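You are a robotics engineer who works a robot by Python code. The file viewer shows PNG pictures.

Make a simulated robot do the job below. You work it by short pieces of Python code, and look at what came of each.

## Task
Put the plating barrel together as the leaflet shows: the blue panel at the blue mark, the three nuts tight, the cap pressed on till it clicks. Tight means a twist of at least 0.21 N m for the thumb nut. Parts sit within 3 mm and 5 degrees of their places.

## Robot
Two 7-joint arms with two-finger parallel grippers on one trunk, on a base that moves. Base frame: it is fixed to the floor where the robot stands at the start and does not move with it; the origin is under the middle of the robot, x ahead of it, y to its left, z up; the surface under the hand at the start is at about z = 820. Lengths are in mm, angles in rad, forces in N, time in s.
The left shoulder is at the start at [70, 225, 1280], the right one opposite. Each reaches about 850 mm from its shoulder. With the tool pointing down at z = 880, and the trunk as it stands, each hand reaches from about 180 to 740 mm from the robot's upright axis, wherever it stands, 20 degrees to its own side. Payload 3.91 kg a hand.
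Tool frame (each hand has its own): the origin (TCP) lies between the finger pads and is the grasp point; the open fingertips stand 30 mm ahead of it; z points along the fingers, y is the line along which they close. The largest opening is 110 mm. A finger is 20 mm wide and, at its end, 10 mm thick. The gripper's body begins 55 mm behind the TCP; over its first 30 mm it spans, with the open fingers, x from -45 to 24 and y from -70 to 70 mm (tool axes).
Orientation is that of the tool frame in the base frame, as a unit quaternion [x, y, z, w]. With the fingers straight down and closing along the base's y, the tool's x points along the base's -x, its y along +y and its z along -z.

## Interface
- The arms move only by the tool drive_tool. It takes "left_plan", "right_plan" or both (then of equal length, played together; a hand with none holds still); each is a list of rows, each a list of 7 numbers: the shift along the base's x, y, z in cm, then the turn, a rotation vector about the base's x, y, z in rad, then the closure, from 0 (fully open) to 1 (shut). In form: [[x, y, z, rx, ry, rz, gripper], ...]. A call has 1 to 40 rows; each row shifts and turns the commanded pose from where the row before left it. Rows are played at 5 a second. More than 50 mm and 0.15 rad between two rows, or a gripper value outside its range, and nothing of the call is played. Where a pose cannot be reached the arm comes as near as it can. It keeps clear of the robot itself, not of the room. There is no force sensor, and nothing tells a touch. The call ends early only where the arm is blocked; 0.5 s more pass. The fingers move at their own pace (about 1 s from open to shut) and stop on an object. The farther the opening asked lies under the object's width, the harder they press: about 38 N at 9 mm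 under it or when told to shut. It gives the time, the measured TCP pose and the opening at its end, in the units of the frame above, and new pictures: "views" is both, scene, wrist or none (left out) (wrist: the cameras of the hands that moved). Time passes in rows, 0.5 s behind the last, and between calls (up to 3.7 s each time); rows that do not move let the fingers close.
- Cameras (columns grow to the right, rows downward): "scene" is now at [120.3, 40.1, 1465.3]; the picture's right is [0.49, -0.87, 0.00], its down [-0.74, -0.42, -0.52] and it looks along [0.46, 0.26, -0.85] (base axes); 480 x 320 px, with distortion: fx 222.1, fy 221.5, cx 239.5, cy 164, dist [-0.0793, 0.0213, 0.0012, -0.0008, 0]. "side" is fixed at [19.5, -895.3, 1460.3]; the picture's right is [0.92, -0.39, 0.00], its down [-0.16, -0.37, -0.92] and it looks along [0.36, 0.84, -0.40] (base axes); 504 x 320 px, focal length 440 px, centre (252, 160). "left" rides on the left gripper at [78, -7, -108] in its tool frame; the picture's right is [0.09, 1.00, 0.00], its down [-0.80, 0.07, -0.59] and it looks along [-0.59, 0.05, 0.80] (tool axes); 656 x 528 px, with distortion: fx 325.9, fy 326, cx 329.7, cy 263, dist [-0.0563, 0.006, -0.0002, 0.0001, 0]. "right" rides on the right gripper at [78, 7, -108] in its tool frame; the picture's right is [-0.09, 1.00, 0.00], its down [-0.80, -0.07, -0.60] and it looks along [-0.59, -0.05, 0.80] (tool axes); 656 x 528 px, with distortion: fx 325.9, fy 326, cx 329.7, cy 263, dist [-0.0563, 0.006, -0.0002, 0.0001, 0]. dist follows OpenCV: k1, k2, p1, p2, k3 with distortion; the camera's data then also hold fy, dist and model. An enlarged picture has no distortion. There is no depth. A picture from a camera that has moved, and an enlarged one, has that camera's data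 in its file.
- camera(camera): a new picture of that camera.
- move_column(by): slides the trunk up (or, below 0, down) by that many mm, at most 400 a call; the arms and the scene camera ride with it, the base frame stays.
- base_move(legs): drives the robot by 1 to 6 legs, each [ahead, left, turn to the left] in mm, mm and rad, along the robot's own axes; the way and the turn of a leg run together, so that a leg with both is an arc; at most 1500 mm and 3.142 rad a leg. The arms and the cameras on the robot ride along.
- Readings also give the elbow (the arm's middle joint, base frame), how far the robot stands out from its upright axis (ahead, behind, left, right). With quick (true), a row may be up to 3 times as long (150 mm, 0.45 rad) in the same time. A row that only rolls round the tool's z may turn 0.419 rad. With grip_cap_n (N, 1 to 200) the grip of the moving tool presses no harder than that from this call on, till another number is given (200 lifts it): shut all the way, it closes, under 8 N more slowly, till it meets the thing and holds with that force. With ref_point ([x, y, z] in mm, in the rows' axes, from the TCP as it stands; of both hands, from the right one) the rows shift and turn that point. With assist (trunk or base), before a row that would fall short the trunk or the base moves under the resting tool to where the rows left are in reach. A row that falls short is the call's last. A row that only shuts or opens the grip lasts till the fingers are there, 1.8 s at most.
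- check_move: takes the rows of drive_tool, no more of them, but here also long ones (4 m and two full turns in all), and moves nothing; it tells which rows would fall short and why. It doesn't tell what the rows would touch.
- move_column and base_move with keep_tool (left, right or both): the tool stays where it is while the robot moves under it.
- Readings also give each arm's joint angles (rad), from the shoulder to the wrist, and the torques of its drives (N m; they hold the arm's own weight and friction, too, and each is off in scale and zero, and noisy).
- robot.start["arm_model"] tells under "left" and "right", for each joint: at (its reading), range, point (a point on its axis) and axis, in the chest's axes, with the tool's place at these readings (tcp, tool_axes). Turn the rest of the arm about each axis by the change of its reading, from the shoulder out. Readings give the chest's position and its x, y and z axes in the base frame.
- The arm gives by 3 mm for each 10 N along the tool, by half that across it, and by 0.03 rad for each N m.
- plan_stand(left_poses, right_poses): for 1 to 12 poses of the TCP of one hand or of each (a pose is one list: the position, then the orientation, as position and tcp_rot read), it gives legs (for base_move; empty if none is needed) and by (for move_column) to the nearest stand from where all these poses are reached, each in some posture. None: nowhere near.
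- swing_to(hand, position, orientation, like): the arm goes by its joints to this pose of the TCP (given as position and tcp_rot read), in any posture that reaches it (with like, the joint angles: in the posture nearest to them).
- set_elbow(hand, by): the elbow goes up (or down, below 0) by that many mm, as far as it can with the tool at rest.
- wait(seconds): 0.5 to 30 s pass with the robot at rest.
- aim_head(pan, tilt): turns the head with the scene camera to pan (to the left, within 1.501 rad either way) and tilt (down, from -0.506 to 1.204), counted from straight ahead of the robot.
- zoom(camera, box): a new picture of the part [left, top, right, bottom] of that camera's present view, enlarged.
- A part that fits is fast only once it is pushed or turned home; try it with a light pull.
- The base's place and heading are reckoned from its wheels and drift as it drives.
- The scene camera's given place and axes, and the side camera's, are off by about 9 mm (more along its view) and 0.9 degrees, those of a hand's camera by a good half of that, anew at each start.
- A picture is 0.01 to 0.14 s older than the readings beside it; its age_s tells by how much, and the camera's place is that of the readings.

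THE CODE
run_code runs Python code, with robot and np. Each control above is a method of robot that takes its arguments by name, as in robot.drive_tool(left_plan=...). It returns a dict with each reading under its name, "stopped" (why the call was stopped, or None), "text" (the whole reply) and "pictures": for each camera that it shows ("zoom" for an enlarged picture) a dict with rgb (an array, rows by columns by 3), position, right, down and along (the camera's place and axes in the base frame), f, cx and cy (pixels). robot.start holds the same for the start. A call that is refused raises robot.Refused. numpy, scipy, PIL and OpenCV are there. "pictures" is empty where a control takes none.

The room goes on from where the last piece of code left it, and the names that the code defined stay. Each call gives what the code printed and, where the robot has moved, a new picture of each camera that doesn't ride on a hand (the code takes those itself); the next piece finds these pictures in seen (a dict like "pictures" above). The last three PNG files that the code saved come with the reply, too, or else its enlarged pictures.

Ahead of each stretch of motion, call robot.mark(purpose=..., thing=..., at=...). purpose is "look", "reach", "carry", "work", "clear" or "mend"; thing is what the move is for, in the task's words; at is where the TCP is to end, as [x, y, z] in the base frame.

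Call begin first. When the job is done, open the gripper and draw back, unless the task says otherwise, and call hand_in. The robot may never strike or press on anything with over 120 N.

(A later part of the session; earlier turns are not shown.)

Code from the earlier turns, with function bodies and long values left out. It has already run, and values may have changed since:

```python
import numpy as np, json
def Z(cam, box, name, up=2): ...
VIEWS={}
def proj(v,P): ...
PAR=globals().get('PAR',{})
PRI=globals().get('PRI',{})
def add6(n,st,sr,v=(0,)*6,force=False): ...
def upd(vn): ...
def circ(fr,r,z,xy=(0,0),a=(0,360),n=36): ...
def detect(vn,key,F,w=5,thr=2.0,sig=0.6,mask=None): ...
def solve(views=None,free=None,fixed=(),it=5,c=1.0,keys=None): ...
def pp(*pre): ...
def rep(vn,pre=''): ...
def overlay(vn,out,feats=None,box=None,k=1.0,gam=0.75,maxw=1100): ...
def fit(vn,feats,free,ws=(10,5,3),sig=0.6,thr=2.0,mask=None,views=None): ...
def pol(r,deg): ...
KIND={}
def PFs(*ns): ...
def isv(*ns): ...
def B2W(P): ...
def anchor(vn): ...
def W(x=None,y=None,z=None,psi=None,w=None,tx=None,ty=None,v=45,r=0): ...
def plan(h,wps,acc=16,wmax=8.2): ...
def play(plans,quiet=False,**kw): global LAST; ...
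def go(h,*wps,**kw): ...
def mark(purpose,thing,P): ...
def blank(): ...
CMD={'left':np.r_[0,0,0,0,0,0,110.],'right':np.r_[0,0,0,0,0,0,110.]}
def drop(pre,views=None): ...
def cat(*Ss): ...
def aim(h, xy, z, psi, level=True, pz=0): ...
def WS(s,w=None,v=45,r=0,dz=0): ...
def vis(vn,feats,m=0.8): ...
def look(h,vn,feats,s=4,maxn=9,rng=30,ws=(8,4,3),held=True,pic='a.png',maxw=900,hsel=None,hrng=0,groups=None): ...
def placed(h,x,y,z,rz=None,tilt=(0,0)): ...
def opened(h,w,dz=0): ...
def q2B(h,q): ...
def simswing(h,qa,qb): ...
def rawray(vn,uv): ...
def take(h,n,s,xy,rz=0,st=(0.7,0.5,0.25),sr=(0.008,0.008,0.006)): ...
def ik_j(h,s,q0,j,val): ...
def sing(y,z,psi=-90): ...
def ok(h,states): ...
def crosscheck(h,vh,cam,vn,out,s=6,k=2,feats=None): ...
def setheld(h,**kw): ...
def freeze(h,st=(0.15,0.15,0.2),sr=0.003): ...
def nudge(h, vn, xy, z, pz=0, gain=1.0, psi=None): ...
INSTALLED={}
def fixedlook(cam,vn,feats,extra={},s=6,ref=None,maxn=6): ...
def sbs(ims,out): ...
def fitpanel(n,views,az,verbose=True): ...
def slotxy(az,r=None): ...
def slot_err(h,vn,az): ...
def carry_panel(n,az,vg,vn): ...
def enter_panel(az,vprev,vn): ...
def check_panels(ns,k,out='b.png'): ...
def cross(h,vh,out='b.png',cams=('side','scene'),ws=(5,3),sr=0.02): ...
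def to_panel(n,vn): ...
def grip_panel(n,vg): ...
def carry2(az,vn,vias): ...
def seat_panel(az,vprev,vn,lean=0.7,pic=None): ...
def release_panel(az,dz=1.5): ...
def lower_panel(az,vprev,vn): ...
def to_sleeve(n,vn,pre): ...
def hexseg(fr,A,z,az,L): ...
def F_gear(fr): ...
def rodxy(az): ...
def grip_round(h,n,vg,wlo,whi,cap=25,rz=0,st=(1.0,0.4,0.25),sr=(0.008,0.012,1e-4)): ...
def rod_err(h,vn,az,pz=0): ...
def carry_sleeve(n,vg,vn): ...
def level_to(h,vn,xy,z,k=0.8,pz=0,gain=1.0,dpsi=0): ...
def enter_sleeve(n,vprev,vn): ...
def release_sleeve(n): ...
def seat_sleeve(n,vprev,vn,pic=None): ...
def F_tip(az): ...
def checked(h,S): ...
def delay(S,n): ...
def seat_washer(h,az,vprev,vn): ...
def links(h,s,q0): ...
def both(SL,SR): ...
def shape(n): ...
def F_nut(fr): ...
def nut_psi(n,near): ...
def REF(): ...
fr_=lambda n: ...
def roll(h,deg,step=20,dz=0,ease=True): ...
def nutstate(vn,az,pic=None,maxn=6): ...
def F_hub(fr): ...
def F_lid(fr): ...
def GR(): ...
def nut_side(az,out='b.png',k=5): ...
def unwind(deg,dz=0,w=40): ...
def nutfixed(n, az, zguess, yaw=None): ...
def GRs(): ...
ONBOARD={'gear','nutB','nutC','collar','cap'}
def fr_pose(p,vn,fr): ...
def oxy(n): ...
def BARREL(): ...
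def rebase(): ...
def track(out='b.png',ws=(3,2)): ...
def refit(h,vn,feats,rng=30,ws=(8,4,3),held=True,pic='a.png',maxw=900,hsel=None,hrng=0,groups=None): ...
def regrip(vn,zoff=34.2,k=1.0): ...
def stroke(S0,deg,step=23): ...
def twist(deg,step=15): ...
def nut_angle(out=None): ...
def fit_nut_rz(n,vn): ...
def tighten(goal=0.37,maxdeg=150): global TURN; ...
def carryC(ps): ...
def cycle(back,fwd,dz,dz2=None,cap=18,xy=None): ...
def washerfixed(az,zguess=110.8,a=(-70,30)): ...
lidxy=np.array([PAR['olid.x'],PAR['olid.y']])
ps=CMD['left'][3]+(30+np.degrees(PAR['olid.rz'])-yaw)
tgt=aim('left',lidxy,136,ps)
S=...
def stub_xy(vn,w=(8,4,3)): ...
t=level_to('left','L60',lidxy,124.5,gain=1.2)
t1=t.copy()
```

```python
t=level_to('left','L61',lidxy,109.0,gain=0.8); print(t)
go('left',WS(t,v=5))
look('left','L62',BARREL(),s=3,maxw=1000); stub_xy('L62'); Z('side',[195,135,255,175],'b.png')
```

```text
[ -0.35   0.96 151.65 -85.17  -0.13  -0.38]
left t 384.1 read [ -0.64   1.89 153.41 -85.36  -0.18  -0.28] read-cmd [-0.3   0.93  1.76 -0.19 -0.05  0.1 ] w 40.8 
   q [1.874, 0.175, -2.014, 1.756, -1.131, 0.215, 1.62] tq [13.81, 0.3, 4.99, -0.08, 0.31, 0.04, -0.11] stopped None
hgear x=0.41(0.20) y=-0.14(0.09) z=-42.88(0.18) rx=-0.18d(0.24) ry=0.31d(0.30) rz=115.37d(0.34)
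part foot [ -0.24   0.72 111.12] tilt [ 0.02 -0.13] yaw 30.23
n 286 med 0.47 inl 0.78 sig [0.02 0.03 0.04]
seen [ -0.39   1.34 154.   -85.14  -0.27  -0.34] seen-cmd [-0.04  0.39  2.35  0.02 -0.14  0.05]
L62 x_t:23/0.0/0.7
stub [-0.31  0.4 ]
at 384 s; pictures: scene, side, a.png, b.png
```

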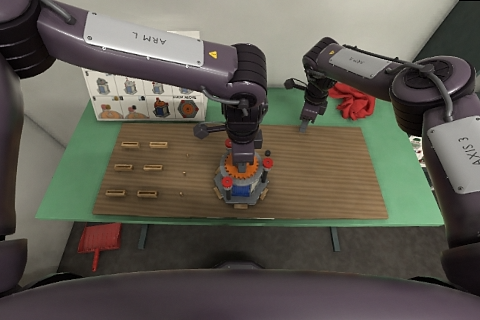

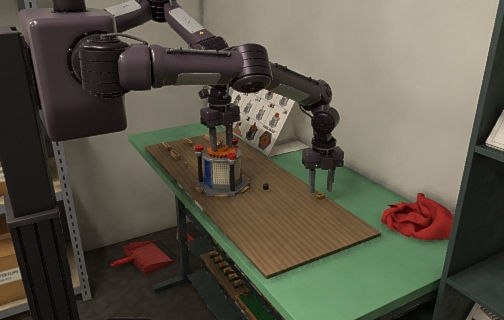

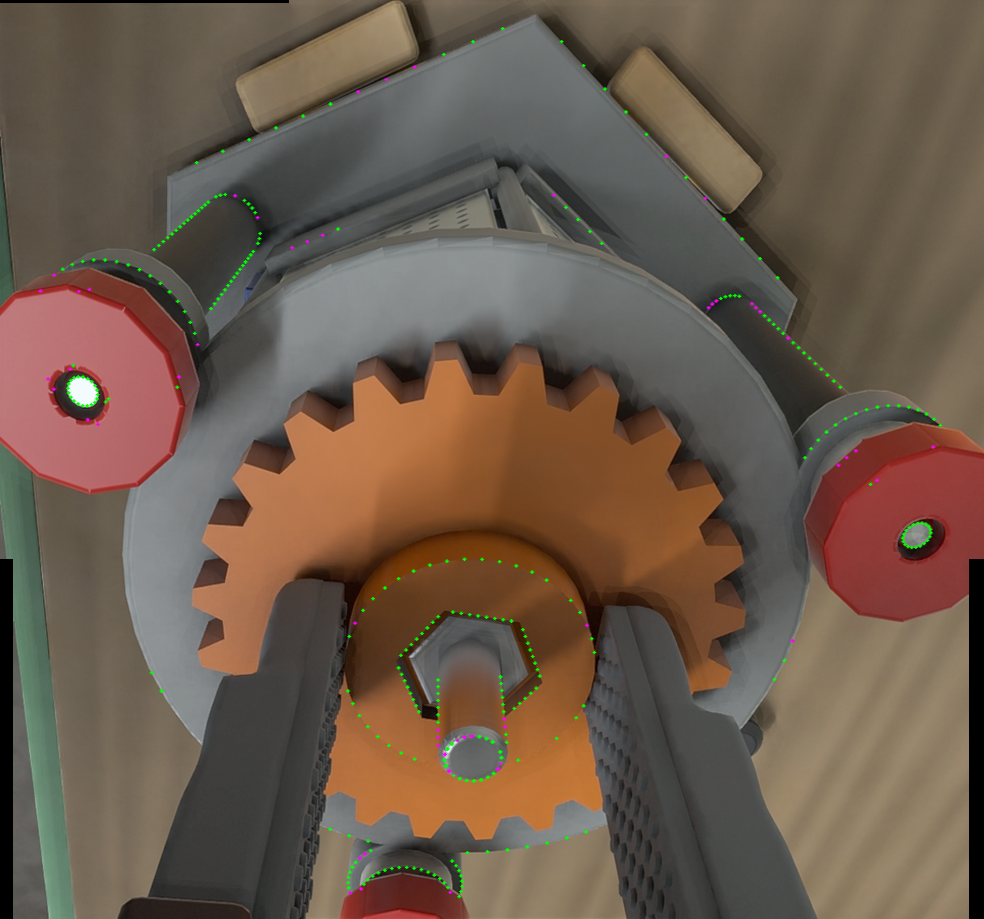

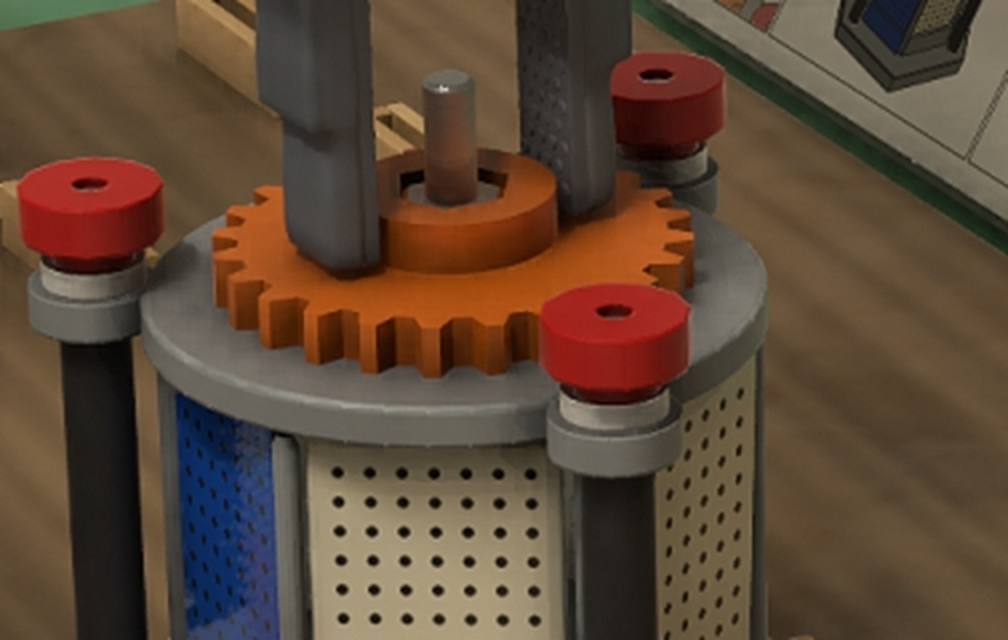

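```python
look('right','R48',PFs('collar'),s=4,maxw=800); pp('ocollar'); print(oxy('collar'))
```

```text
n 80 med 0.27 inl 0.99 sig [0.1  0.14 0.26]
seen [ 218.43 -215.64   52.89 -109.32    0.03    0.13] seen-cmd [ 1.5   1.51 -3.11 -0.53  0.03  0.13]
ocollar x=212.45(0.08) y=-221.55(0.11) z=-0.00(0.01) rx=-0.00d(0.01) ry=-0.00d(0.01) rz=0.00d(0.06)
[ 216.93 -217.15]
at 384 s; pictures: a.png
```

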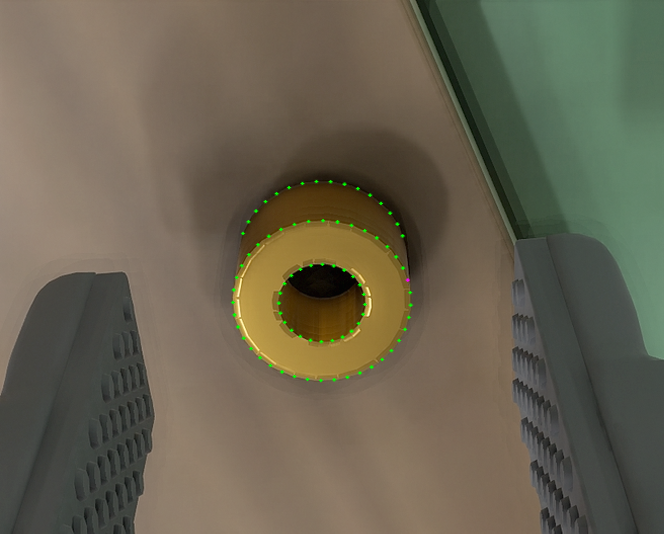

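```python
anchor('R48')
h='left'; S0=opened(h,56,dz=1.0); c=CMD[h].copy(); CMD[h]=S0[-1].copy()
S1=plan(h,[W(z=205,v=30,r=20),W(60,300,235,-95,None,0,0,v=42)]); CMD[h]=c
SL=cat(S0,S1); print(np.round(SL,1))
SR=plan('right',[W(*oxy('collar'),33.0,None,34,0,0,v=10)])
SR=np.vstack([SR[:1]]*(len(SL)-len(SR))+[SR]); print(np.round(SR[-5:],1))
mark('reach','collar',[*oxy('collar'),33])
play(both(SL,SR))
placed('left',*lidxy,111.0,rz=np.radians(30.2)); INSTALLED['gear']=0
look('right','R49',PFs('collar'),s=4,maxw=800); print(oxy('collar'))
```

```text
seen [ 218.43 -215.64   52.89 -109.32    0.03    0.13] seen-cmd [ 1.5   1.51 -3.11 -0.53  0.03  0.13] seen-read [ 1.79  0.57 -0.64 -0.01 -0.05  0.03]
[[ -0.3   1.  151.7 -85.2  -0.1  -0.4   0. ]
 [ -0.3   1.  152.7 -85.2  -0.1  -0.4  56. ]
 [ -0.3   1.  160.4 -85.2  -0.1  -0.4  56. ]
 [ -0.3   1.  182.7 -85.2  -0.1  -0.4  56. ]
 [  1.6  10.4 204.1 -85.5  -0.1  -0.4  56. ]
 [  7.7  40.9 209.  -86.5  -0.1  -0.3  56. ]
 [ 15.6  79.9 212.9 -87.8  -0.1  -0.3  56. ]
 [ 23.5 119.  216.8 -89.   -0.1  -0.2  56. ]
 [ 31.3 158.  220.8 -90.3  -0.1  -0.2  56. ]
 [ 39.2 197.1 224.7 -91.6  -0.   -0.1  56. ]
 [ 47.1 236.1 228.6 -92.9  -0.   -0.1  56. ]
 [ 54.2 271.1 232.1 -94.1  -0.   -0.   56. ]
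 [ 58.5 292.6 234.3 -94.8  -0.   -0.   56. ]
 [ 60.  300.  235.  -95.    0.    0.   56. ]]
[[ 218.4 -215.6   52.9 -109.3    0.     0.1   42. ]
 [ 218.4 -215.6   52.9 -109.3    0.     0.1   42. ]
 [ 218.  -216.1   47.2 -109.3    0.     0.1   39.7]
 [ 217.4 -216.7   38.7 -109.3    0.     0.    36.3]
 [ 216.9 -217.2   33.  -109.3    0.     0.    34. ]]
left t 387.8 read [ 59.82 299.08 233.28 -94.69   0.22  -0.06] read-cmd [-0.18 -0.92 -1.72  0.31  0.22 -0.06] w 55.5 
   q [2.213, 0.841, -2.297, 1.74, -1.286, 0.361, 0.691] tq [15.78, -4.08, 6.59, -1.24, 0.04, -0.01, -0.03] stopped None
right t 387.8 read [ 218.97 -215.83   33.83 -109.24    0.01   -0.22] read-cmd [ 2.04  1.32  0.83  0.08  0.01 -0.22] w 34.1 
   q [1.489, 0.187, -2.26, 0.634, -1.031, 0.489, -2.164] tq [19.7, 0.05, 2.45, -1.87, -0.09, 0.14, -0.03] stopped None
n 80 med 0.28 inl 0.98 sig [0.06 0.11 0.2 ]
seen [ 218.51 -216.35   32.84 -109.27   -0.02   -0.07] seen-cmd [ 1.57  0.81 -0.16  0.05 -0.02 -0.07]
[ 216.93 -217.15]
at 388 s; pictures: scene, side, a.png
```

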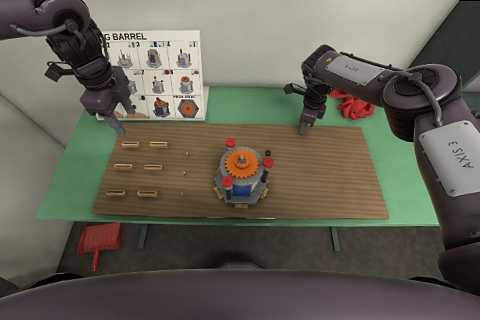

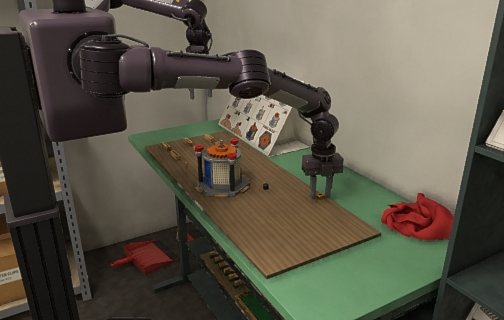

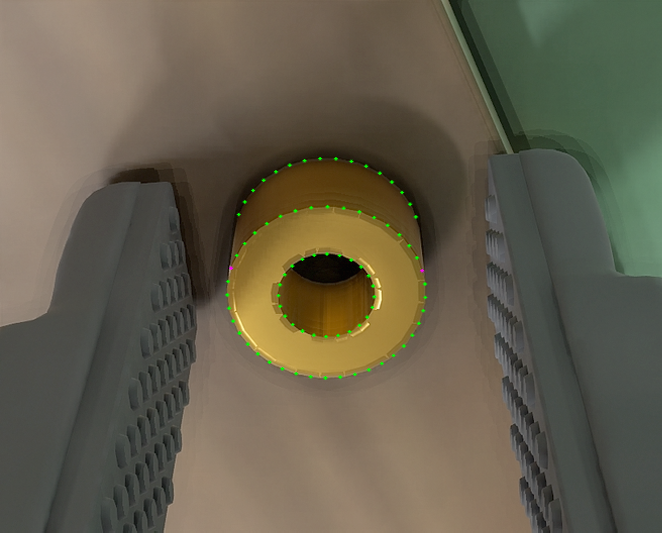

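```python
grip_round('right','collar','R49',18,23.5,cap=22)
ONBOARD.discard('collar')
tgt=aim('right',lidxy,158.5,-95); print(tgt)
S=plan('right',[W(z=70,v=30,r=30),W(75,-85,200,-100,v=46,r=45),W(tgt[0]+1,tgt[1]-1,tgt[2]+8,-95,None,tgt[4],tgt[5],v=28,r=6),WS(tgt,v=10)])
print(np.round(S,1))
mark('carry','collar',tgt[:3])
play({'right':checked('right',S)})
print([k for k in BARREL() if k.startswith('gear')])
look('right','R50',{k:f for k,f in BARREL().items() if not k.startswith(('lid_h','wA','wB','wC','rod','lid_eh'))},s=3,maxw=1100)
```

```text
seen [ 218.51 -216.35   32.84 -109.27   -0.02   -0.07] seen-cmd [ 1.57  0.81 -0.16  0.05 -0.02 -0.07] seen-read [-0.47 -0.52 -0.99 -0.03 -0.03  0.15]
w 20.8
hcollar x=1.28(0.00) y=-0.04(0.00) z=-32.84(0.00) rx=-0.07d(0.00) ry=-0.00d(0.00) rz=109.27d(0.00)
[ -0.19   1.75 191.34 -95.    -0.01  -0.07]
[[ 218.5 -216.3   32.8 -109.3   -0.    -0.1    0. ]
 [ 218.5 -216.3   40.7 -109.3   -0.    -0.1    0. ]
 [ 215.3 -213.4   62.8 -109.1   -0.    -0.1    0. ]
 [ 200.7 -200.1   86.1 -108.1   -0.    -0.1    0. ]
 [ 174.5 -176.1  109.9 -106.4   -0.    -0.1    0. ]
 [ 147.3 -151.2  134.5 -104.7   -0.    -0.1    0. ]
 [ 120.1 -126.3  159.1 -102.9   -0.    -0.1    0. ]
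 [  93.1 -101.4  182.9 -101.2   -0.    -0.1    0. ]
 [  69.5  -77.6  195.8  -99.6   -0.    -0.1    0. ]
 [  49.1  -55.1  199.7  -98.3   -0.    -0.1    0. ]
 [  31.4  -34.7  199.6  -97.1   -0.    -0.1    0. ]
 [  13.8  -14.3  199.5  -95.9   -0.    -0.1    0. ]
 [   1.8   -0.4  198.1  -95.1   -0.    -0.1    0. ]
 [  -0.2    1.8  191.3  -95.    -0.    -0.1    0. ]]
right t 393.1 read [ -0.46   1.49 192.01 -94.85  -0.3   -0.34] read-cmd [-0.27 -0.26  0.67  0.15 -0.29 -0.27] w 20.8 
   q [1.915, 0.206, -1.92, 1.773, -1.237, 0.267, -1.48] tq [14.85, 1.59, 6.28, -0.92, -0.15, 0.2, -0.03] stopped None
['gear_o', 'gear_x0', 'gear_x60', 'gear_x120', 'gear_x180', 'gear_x240', 'gear_x300']
hcollar x=0.32(0.11) y=-0.11(0.06) z=-32.96(0.19) rx=-0.07d(0.31) ry=0.33d(0.28) rz=109.27d(0.01)
part foot [ -1.33   0.23 159.07] tilt [ 0.   -0.18] yaw 14.67
n 248 med 0.36 inl 0.85 sig [0.04 0.04 0.06]
seen [ -1.32   0.73 192.03 -94.6   -0.33  -0.22] seen-cmd [-1.13 -1.02  0.69  0.4  -0.32 -0.15]
at 393 s; pictures: scene, side, a.png
```

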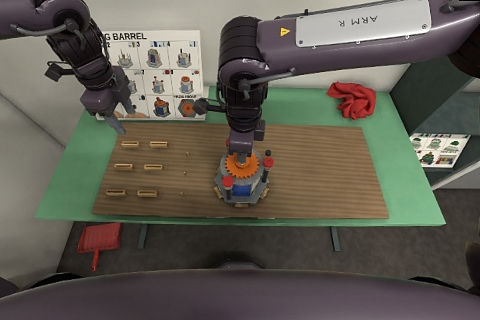

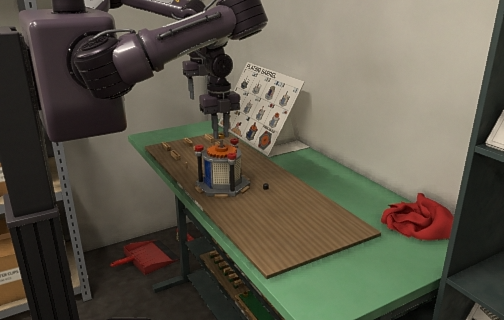

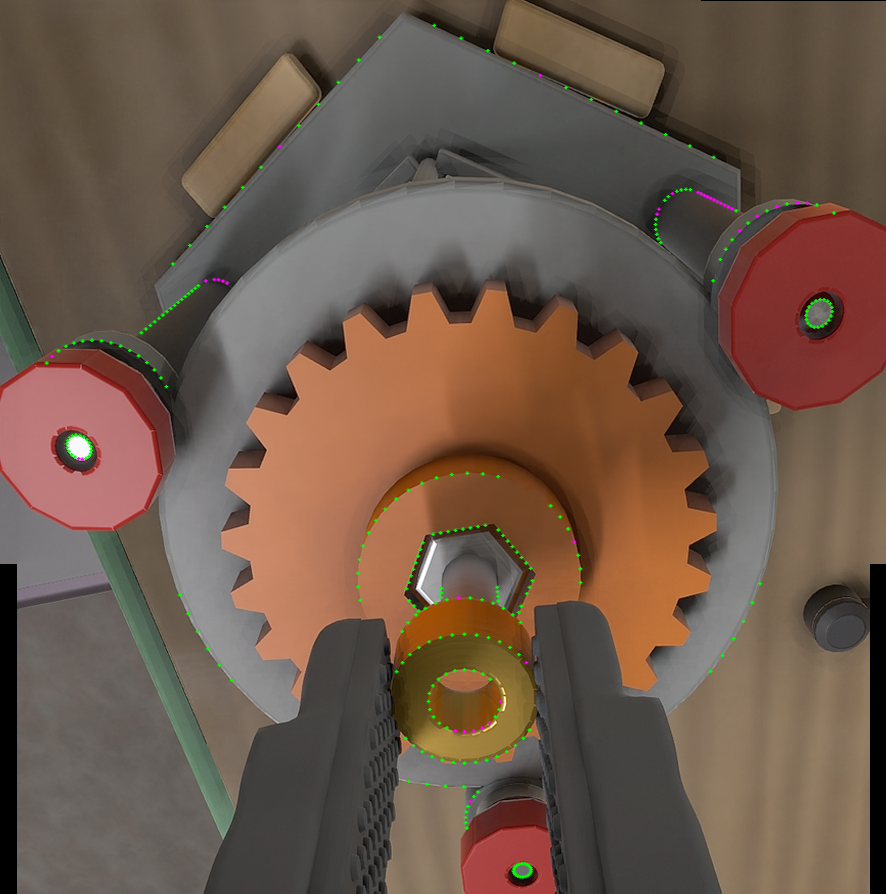

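```python
def TOPF(): return {k:f for k,f in BARREL().items() if not k.startswith(('lid_h','wA','wB','wC','rod','lid_eh'))}
t=level_to('right','R50',lidxy,148.0,gain=1.2); print(t)
t1=t.copy(); t1[2]=CMD['right'][2]-3.5
go('right',WS(t1,v=3.5,r=1),WS(t,v=4))
look('right','R51',TOPF(),s=3,maxw=1000)
```

```text
[ -0.     1.02 180.96 -94.6   -0.33  -0.08]
right t 394.3 read [  0.56   2.79 179.31 -94.85  -0.37  -0.26] read-cmd [ 0.56  1.77 -1.65 -0.25 -0.04 -0.18] w 20.8 
   q [1.894, 0.197, -1.936, 1.761, -1.223, 0.246, -1.485] tq [14.49, 1.56, 6.44, -0.7, 0.0, 0.03, -0.02] stopped None
hcollar x=0.23(0.11) y=-0.10(0.06) z=-32.88(0.19) rx=-0.12d(0.32) ry=0.44d(0.27) rz=109.27d(0.01)
part foot [ -0.08   0.84 148.12] tilt [ 0.05 -0.16] yaw 14.65
n 236 med 0.42 inl 0.82 sig [0.04 0.04 0.06]
seen [ -0.1    1.29 181.   -94.62  -0.39  -0.24] seen-cmd [-0.1   0.26  0.05 -0.02 -0.06 -0.17]
at 394 s; pictures: scene, side, a.png
```

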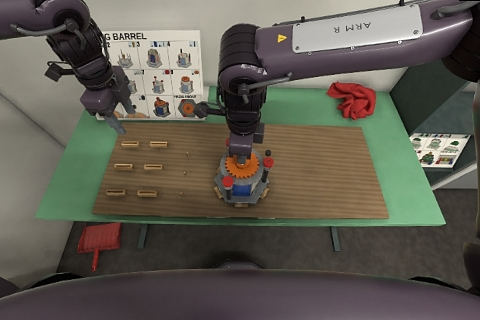

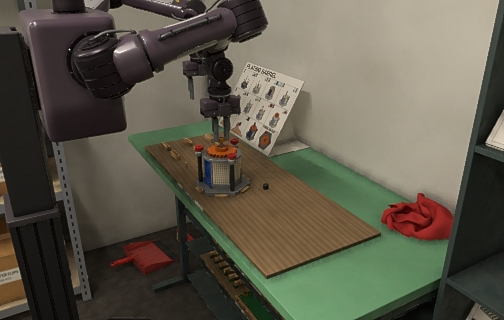

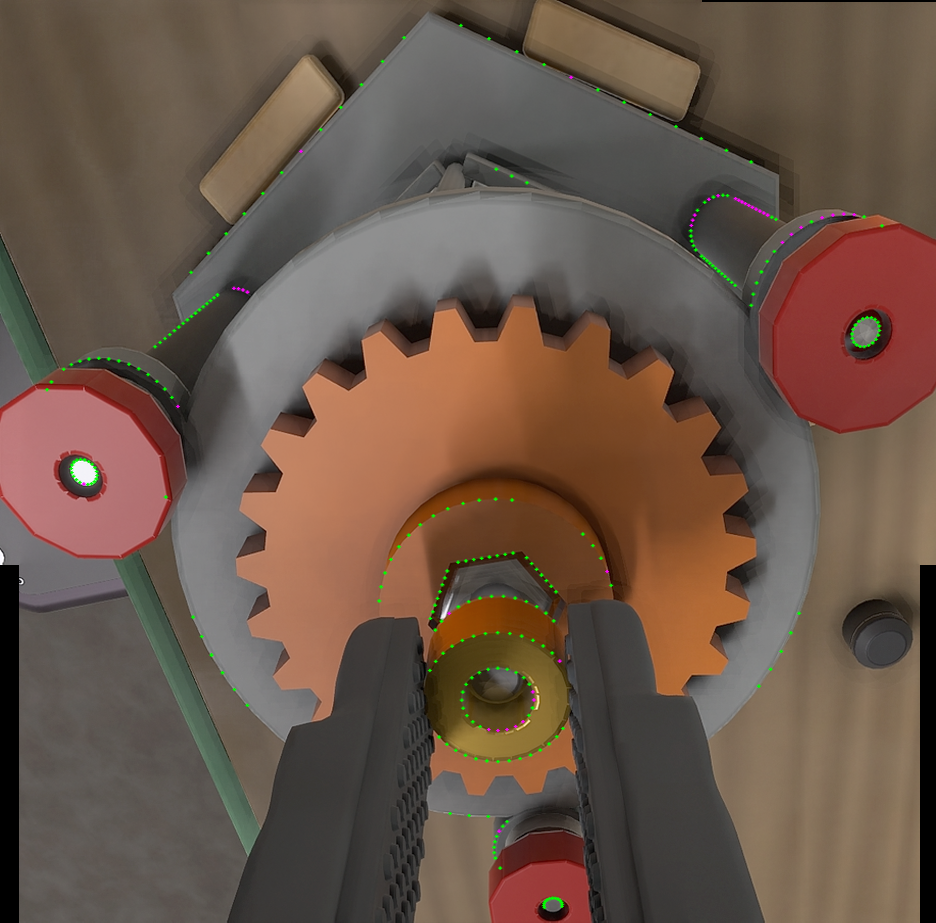

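```python
t=level_to('right','R51',lidxy,130.0,gain=0.8); print(t)
go('right',WS(t,v=6))
look('right','R52',TOPF(),s=3,maxw=1000); Z('side',[205,135,241,159],'b.png')
```

```text
[ -0.21   1.02 162.88 -94.62  -0.43  -0.12]
right t 395.4 read [  0.27   1.91 164.11 -94.85  -0.37  -0.26] read-cmd [ 0.47  0.89  1.23 -0.23  0.06 -0.14] w 20.8 
   q [1.862, 0.188, -1.958, 1.749, -1.203, 0.215, -1.487] tq [13.75, 1.22, 5.41, -0.59, 0.15, -0.02, 0.0] stopped None
hcollar x=0.30(0.11) y=-0.11(0.06) z=-32.86(0.20) rx=-0.10d(0.30) ry=0.38d(0.26) rz=109.27d(0.01)
part foot [ -0.21   0.89 130.93] tilt [ 0.01 -0.17] yaw 14.65
n 250 med 0.47 inl 0.77 sig [0.03 0.03 0.06]
seen [ -0.22   1.39 163.78 -94.62  -0.37  -0.25] seen-cmd [-0.01  0.37  0.9   0.01  0.06 -0.13]
at 395 s; pictures: scene, side, a.png, b.png
```

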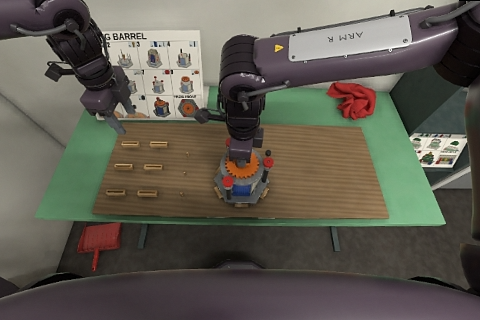

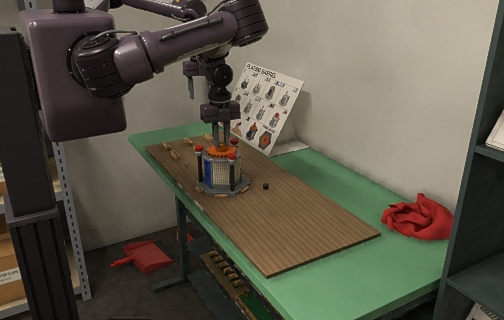

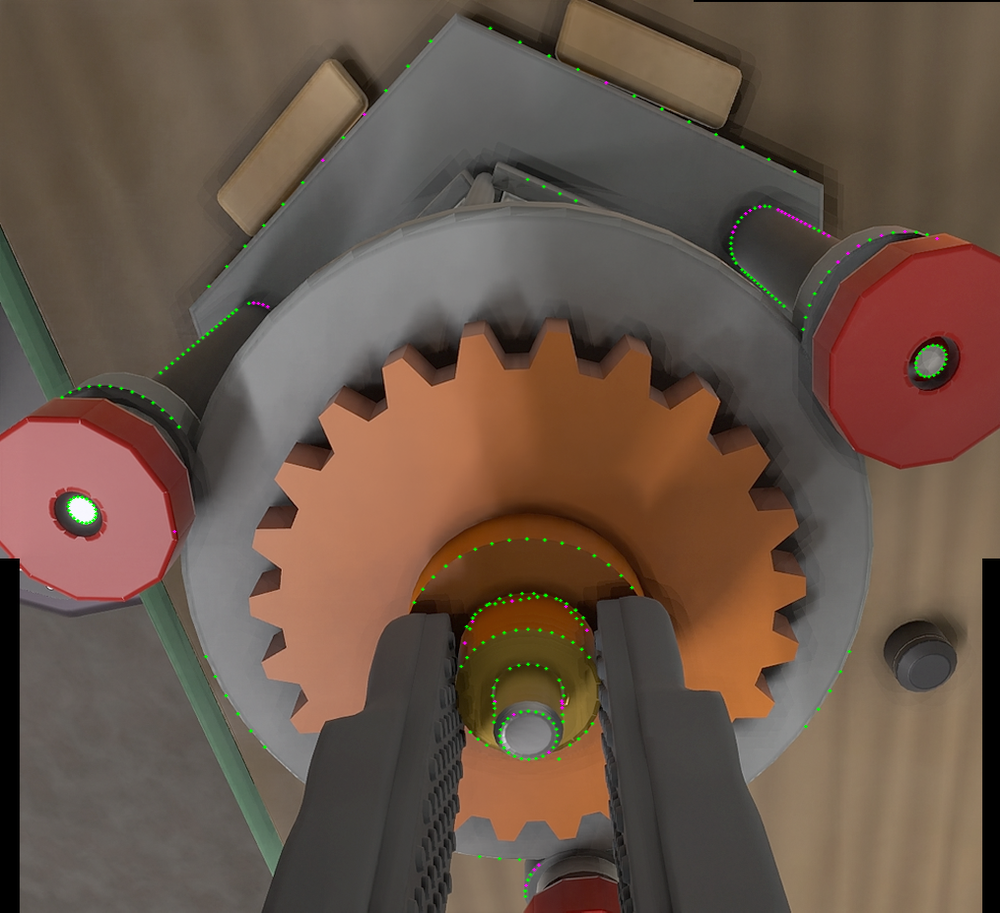

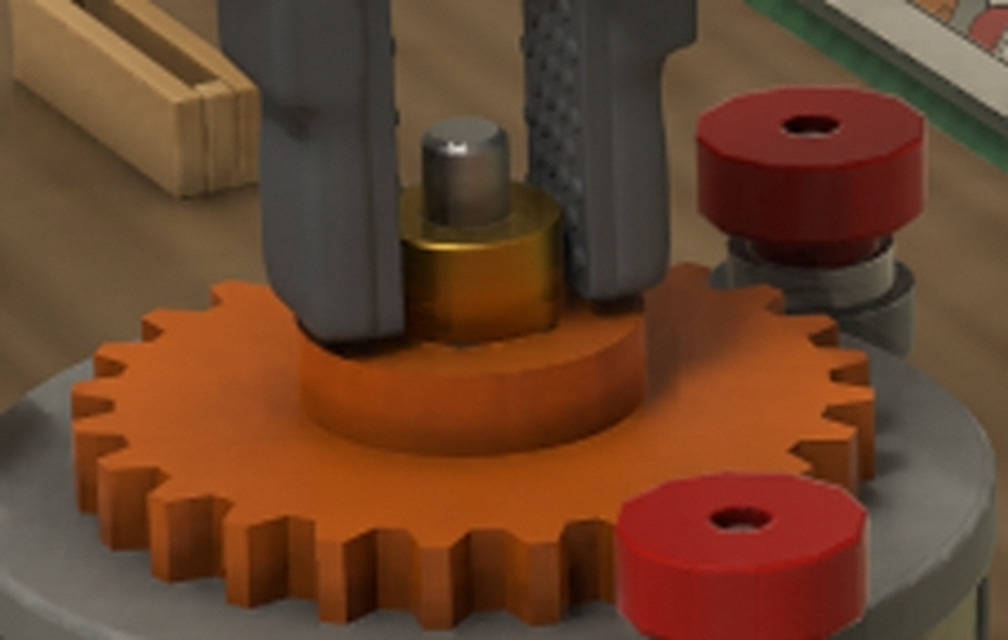

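```python
import inspect
p=proj('R52',B2W([*oxy('cap'),9])); print(p, VIEWS['R52']['f'])
Z('side',[254,178,278,194],'a.png'); Z('scene',[256,145,280,161],'b.png'); Z('right',[425,185,500,245],'c.png')
print(KIND['cap']('B:ocap').keys())
```

```text
[934.32 671.52] 977.6999999999999
dict_keys(['t', 'sl', 'sr', 'b'])
at 395 s; pictures: a.png, b.png, c.png
```

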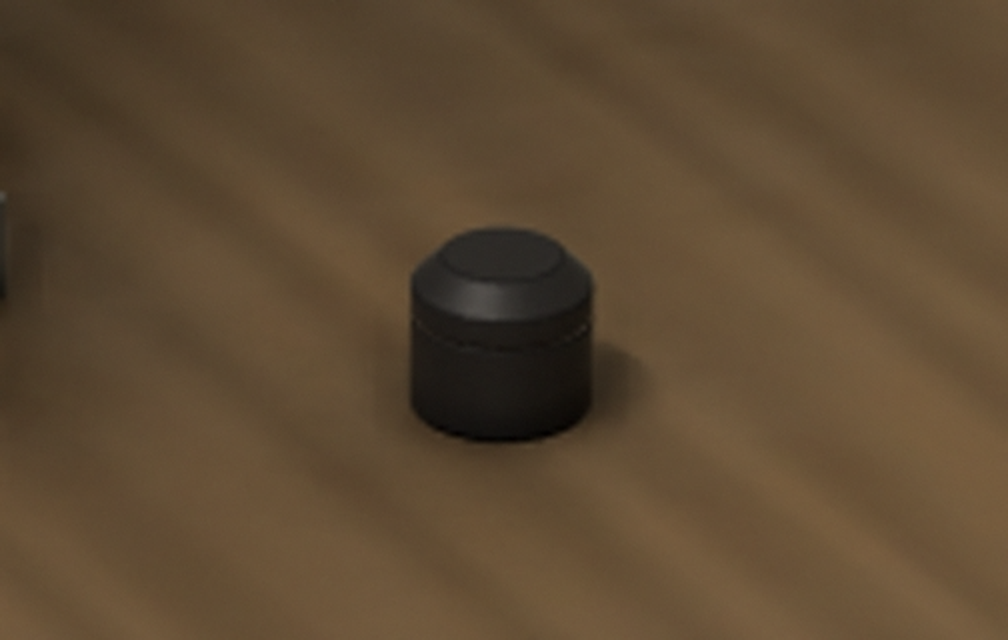

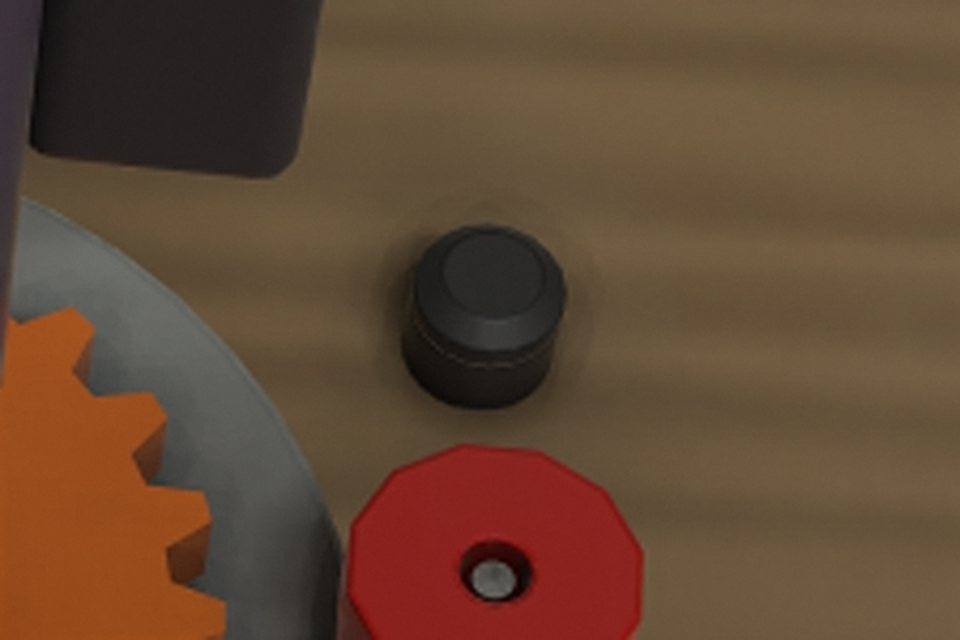

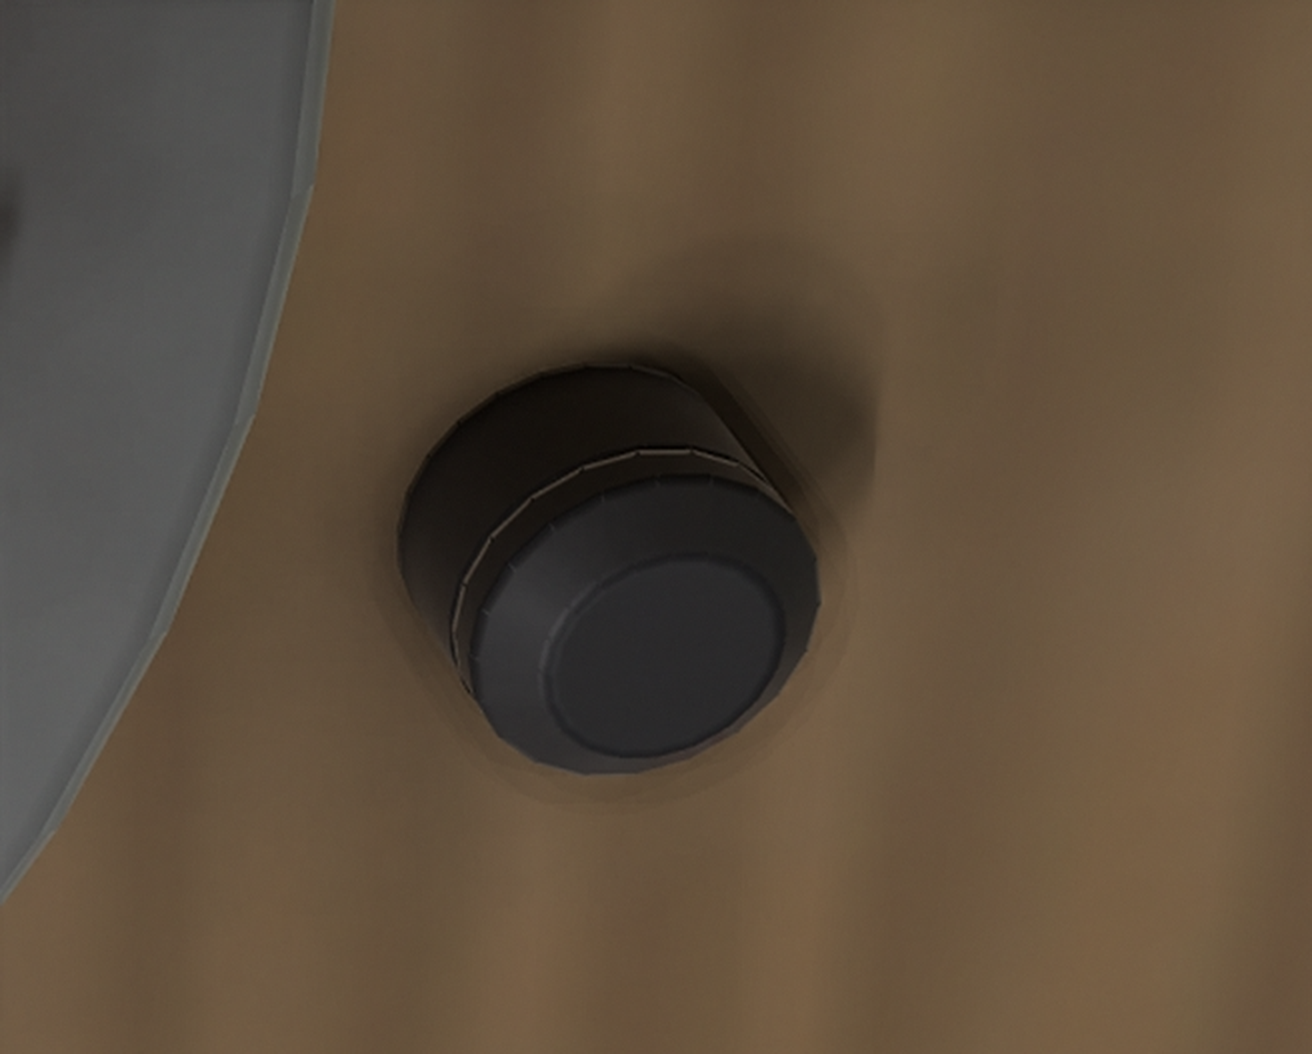

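```python
PAR.update({'cap_r':8.95,'capt_r':6.0,'capH':16.0,'capS':13.0}); PRI['capS']=(13.0,0.5); PRI['capH']=(16.0,0.5); PRI['capt_r']=(6.0,0.3); PRI['cap_r']=(8.95,0.1)
oldcap=KIND['cap']
def F_cap2(fr):
    F=oldcap(fr); return {'t':circ(fr,'capt_r','capH',n=24),'s':circ(fr,'cap_r','capS',n=36),'b':circ(fr,'cap_r',0.1,a=(-75,75),n=18)}
KIND['cap']=F_cap2; drop('cap_')
h='right'; S0=opened(h,38,dz=0.5); c=CMD[h].copy(); CMD[h]=S0[-1].copy()
S1=plan(h,[W(z=202,v=28,r=15),W(*(oxy('cap')*0.93),190,-160,v=40,r=40),W(*oxy('cap'),56,-205,38,0,0,v=30)]); CMD[h]=c
S=cat(S0,S1); print(np.round(S,1))
def body_clear(s):
    # least gap between the hand's body/fingers and the nuts, the lid and the stub
    f=np.array(pol(1,s[3])); g=np.array([-f[1],f[0]]); out=[]
    for xy,r,top in [(rodxy(270),14,131),(rodxy(30),14,131),((0,0),60,111),((0,0),45,121),((0,0),11,153)]:
        d=np.array(xy)-s[:2]; u,v=d@f,d@g
        for (u0,u1,v1,z0) in [(-24,45,70,s[2]+55),(-10,10,s[6]/2+20,s[2]-30),(-115,55,75,s[2]+85)]:
            dx=np.hypot(max(u0-u,u-u1,0),max(abs(v)-v1,0))-r; out.append(max(dx,z0-top))
    return round(min(out),1)
print([body_clear(s) for s in S], body_clear(np.r_[oxy('cap'),34,-205,0,0,30]))
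checked(h,S); blank()
```

```text
[[  -0.2    1.   162.9  -94.6   -0.4   -0.1    0. ]
 [  -0.2    1.   163.4  -94.6   -0.4   -0.1   38. ]
 [  -0.2    1.   171.4  -94.6   -0.4   -0.1   38. ]
 [   0.1    0.8  194.   -94.8   -0.4   -0.1   38. ]
 [   7.    -4.9  201.1  -99.4   -0.4   -0.1   38. ]
 [  18.2  -14.2  199.8 -106.8   -0.4   -0.1   38. ]
 [  30.3  -24.1  198.3 -114.7   -0.4   -0.1   38. ]
 [  42.3  -34.   196.9 -122.7   -0.4   -0.1   38. ]
 [  54.3  -43.9  195.4 -130.6   -0.4   -0.1   38. ]
 [  66.4  -53.8  193.9 -138.5   -0.4   -0.1   38. ]
 [  78.4  -63.7  192.5 -146.5   -0.4   -0.1   38. ]
 [  90.4  -73.6  190.9 -154.4   -0.4   -0.1   38. ]
 [  98.4  -80.2  181.2 -162.3   -0.4   -0.1   38. ]
 [ 100.6  -82.   159.4 -170.3   -0.3   -0.1   38. ]
 [ 101.9  -83.1  135.8 -178.2   -0.3   -0.1   38. ]
 [ 103.3  -84.1  112.2 -186.1   -0.2   -0.    38. ]
 [ 104.6  -85.2   88.8 -194.    -0.1   -0.    38. ]
 [ 105.6  -86.    70.7 -200.    -0.    -0.    38. ]
 [ 106.2  -86.5   59.8 -203.7   -0.    -0.    38. ]
 [ 106.4  -86.7   56.  -205.     0.     0.    38. ]]
[np.float64(-11.0), np.float64(-11.0), np.float64(-11.0), np.float64(11.0), np.float64(18.1), np.float64(16.8), np.float64(15.3), np.float64(13.9), np.float64(19.8), np.float64(34.5), np.float64(41.5), np.float64(39.9), np.float64(40.2), np.float64(35.6), np.float64(41.0), np.float64(36.2), np.float64(30.8), np.float64(23.6), np.float64(25.9), np.float64(27.2)] 18.0
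at 395 s; pictures: scene, side, z.png
```

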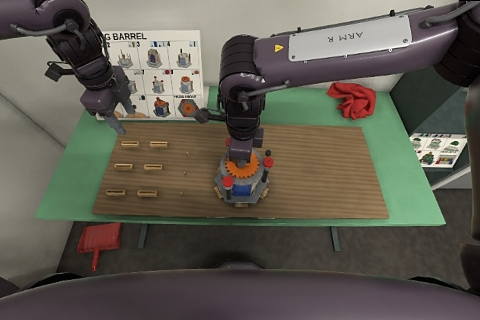

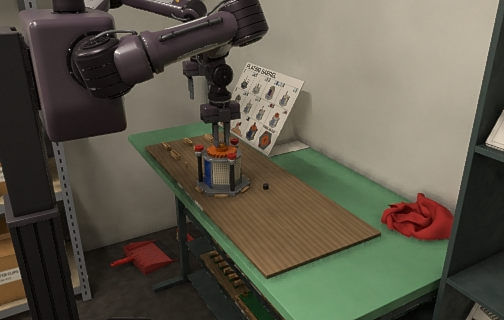

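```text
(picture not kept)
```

```python
mark('reach','cap',[*oxy('cap'),56])
play({h:S})
placed('right',*lidxy,130.9); INSTALLED['collar']=0
look('right','R53',PFs('cap'),s=5,maxw=800); rep('R53'); print(oxy('cap'))
```

```text
right t 400.0 read [ 106.47  -84.99   54.87 -205.04    0.01    0.15] read-cmd [ 0.1   1.7  -1.13 -0.04  0.01  0.15] w 37.7 
   q [1.573, 0.291, -2.019, 1.312, -1.131, 0.108, -0.063] tq [17.82, 0.76, 5.65, 0.34, 0.03, 0.0, 0.0] stopped None
n 66 med 0.48 inl 0.74 sig [0.16 0.11 0.28]
seen [ 107.11  -86.57   56.15 -205.04    0.04   -0.04] seen-cmd [ 0.73  0.12  0.15 -0.04  0.04 -0.04]
R53 cap_t:12/2.4/2.4 cap_s:36/-0.2/0.4 cap_b:18/0.4/0.5
[106.38 -86.69]
at 400 s; pictures: scene, side, a.png
```

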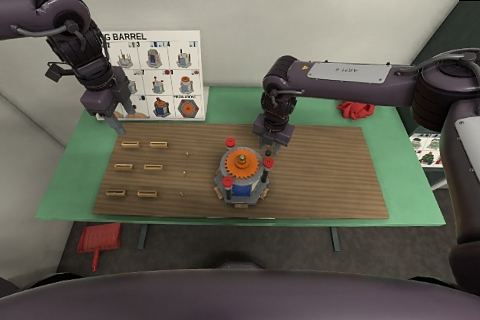

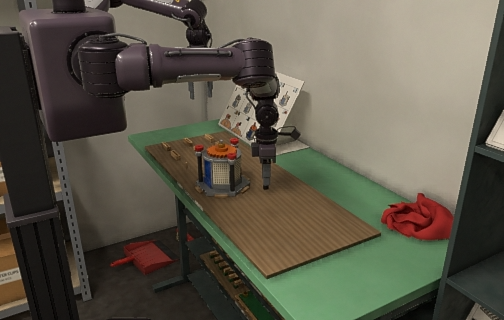

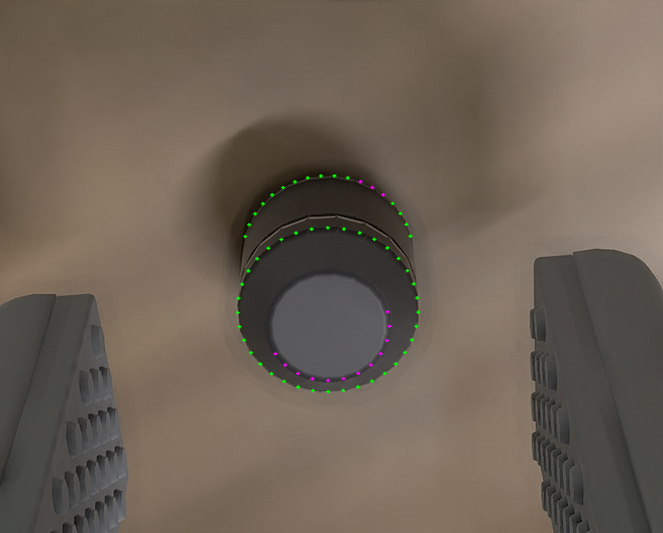

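```python
PAR['capt_r']=5.6; PAR['capH']=16.5; PRI['capt_r']=(5.7,0.3); PRI['capH']=(16.3,0.5); PRI['capS']=(13.2,0.25); PRI['cap_r']=(8.95,0.03)
drop('',['R53'])
fit('R53',vis('R53',PFs('cap')),lambda k:k.startswith('R53.') or k in('capt_r','capH','capS','cap_r'),ws=(5,4,3)); upd('R53')
print({k:round(PAR[k],2) for k in('capt_r','capH','capS','cap_r')}); rep('R53'); anchor('R53')
go('right',W(*oxy('cap'),34.0,None,30,0,0,v=11))
look('right','R54',PFs('cap'),s=5,maxw=800); rep('R54'); print(oxy('cap'))
```

```text
{'capt_r': np.float64(5.54), 'capH': np.float64(16.1), 'capS': np.float64(12.85), 'cap_r': np.float64(8.94)}
R53 cap_t:24/0.2/0.5 cap_s:36/-0.2/0.4 cap_b:18/0.1/0.2
seen [ 107.03  -86.33   55.63 -205.04   -0.05    0.05] seen-cmd [ 0.66  0.35 -0.37 -0.04 -0.05  0.05] seen-read [ 0.56 -1.34  0.76  0.   -0.06 -0.1 ]
right t 401.2 read [ 105.68  -86.83   33.77 -205.04    0.31   -0.05] read-cmd [-0.69 -0.15 -0.23 -0.    0.31 -0.05] w 30.2 
   q [1.529, 0.281, -2.033, 1.278, -1.094, 0.091, -0.08] tq [17.48, -0.25, 5.9, 0.18, -0.03, 0.07, 0.03] stopped None
n 73 med 0.42 inl 0.9 sig [0.11 0.07 0.2 ]
seen [ 105.85  -87.61   33.36 -205.04    0.2    -0.06] seen-cmd [-0.53 -0.92 -0.64 -0.    0.2  -0.06]
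R54 cap_t:24/-0.1/0.6 cap_s:31/-0.2/0.4 cap_b:18/0.1/0.3
[106.38 -86.69]
at 401 s; pictures: scene, side, a.png
```

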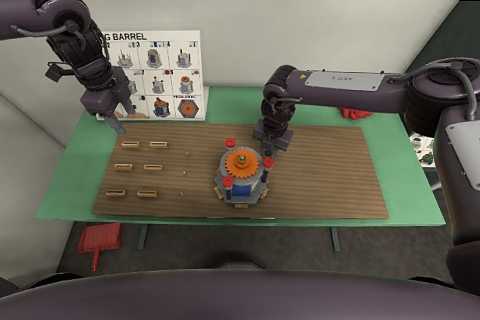

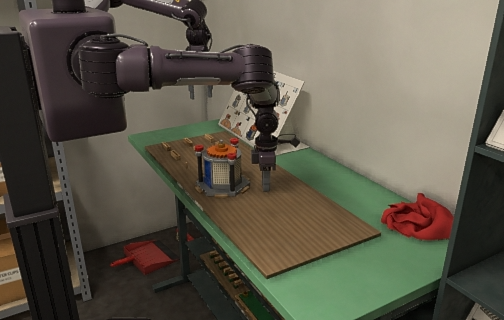

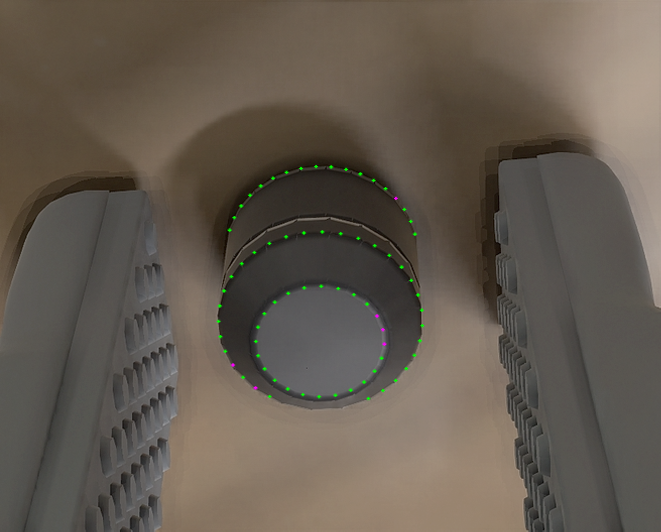

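```python
grip_round('right','cap','R54',13,19.5,cap=200)
ONBOARD.discard('cap')
tgt=aim('right',lidxy,158.5,-130); print(tgt)
S=plan('right',[W(z=80,v=30,r=25),W(95,-78,200,-175,v=36,r=35),W(tgt[0]+1,tgt[1]-1,tgt[2]+8,-130,None,tgt[4],tgt[5],v=26,r=6),WS(tgt,v=10)])
print(np.round(S,1)); print([float(body_clear(s)) for s in S])
mark('carry','cap',tgt[:3])
play({'right':checked('right',S)})
look('right','R55',{k:f for k,f in TOPF().items() if not k.startswith(('gear_x','collar_h'))},s=3,maxw=1100); rep('R55','held')
```

```text
seen [ 105.85  -87.61   33.36 -205.04    0.2    -0.06] seen-cmd [-0.53 -0.92 -0.64 -0.    0.2  -0.06] seen-read [ 0.16 -0.78 -0.41 -0.   -0.11 -0.  ]
w 16.7
hcap x=-0.11(0.00) y=0.12(0.00) z=-33.36(0.00) rx=0.21d(0.00) ry=0.03d(0.00) rz=-154.96d(0.00)
[  -0.36    0.41  191.86 -130.      0.11    0.18]
[[ 105.8  -87.6   33.4 -205.     0.2   -0.1    0. ]
 [ 105.8  -87.6   41.4 -205.     0.2   -0.1    0. ]
 [ 105.8  -87.6   64.6 -204.9    0.2   -0.1    0. ]
 [ 104.9  -86.7   90.5 -202.3    0.2   -0.1    0. ]
 [ 102.6  -84.7  115.7 -196.1    0.2   -0.1    0. ]
 [  99.8  -82.2  147.3 -188.2    0.2   -0.1    0. ]
 [  96.9  -79.7  179.1 -180.2    0.2   -0.1    0. ]
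 [  88.6  -72.8  198.6 -172.3    0.2   -0.     0. ]
 [  72.5  -59.6  200.  -164.3    0.2    0.     0. ]
 [  55.8  -45.8  199.9 -156.3    0.2    0.     0. ]
 [  39.   -32.1  199.9 -148.3    0.1    0.1    0. ]
 [  22.4  -18.5  199.9 -140.4    0.1    0.1    0. ]
 [   9.3   -7.7  199.9 -134.1    0.1    0.2    0. ]
 [   1.3   -1.1  199.  -130.4    0.1    0.2    0. ]
 [  -0.4    0.4  191.9 -130.     0.1    0.2    0. ]]
[18.0, 18.0, 27.4, 34.5, 39.7, 51.0, 45.4, 48.4, 48.5, 38.8, 17.5, 16.9, 16.9, 16.0, 8.9]
right t 405.0 read [  -0.48    1.19  192.51 -130.16    0.11    0.34] read-cmd [-0.13  0.78  0.66 -0.16  0.    0.16] w 16.7 
   q [1.974, 0.185, -1.995, 1.78, -1.148, 0.318, -0.834] tq [14.41, 1.63, 5.99, -1.1, -0.13, 0.13, 0.03] stopped None
hcap x=0.06(0.11) y=-0.14(0.06) z=-33.31(0.20) rx=0.28d(0.26) ry=-0.95d(0.24) rz=-154.96d(0.01)
part foot [ -1.29   1.6  159.27] tilt [-0.72  0.7 ] yaw 74.94
n 185 med 0.4 inl 0.8 sig [0.05 0.05 0.07]
seen [  -0.96    1.44  192.58 -130.11    0.19    0.31] seen-cmd [-0.61  1.03  0.73 -0.11  0.08  0.13]
R55 held_t:24/-0.1/0.2 held_s:19/-0.1/0.2 held_b:14/0.1/0.5
at 405 s; pictures: scene, side, a.png
```

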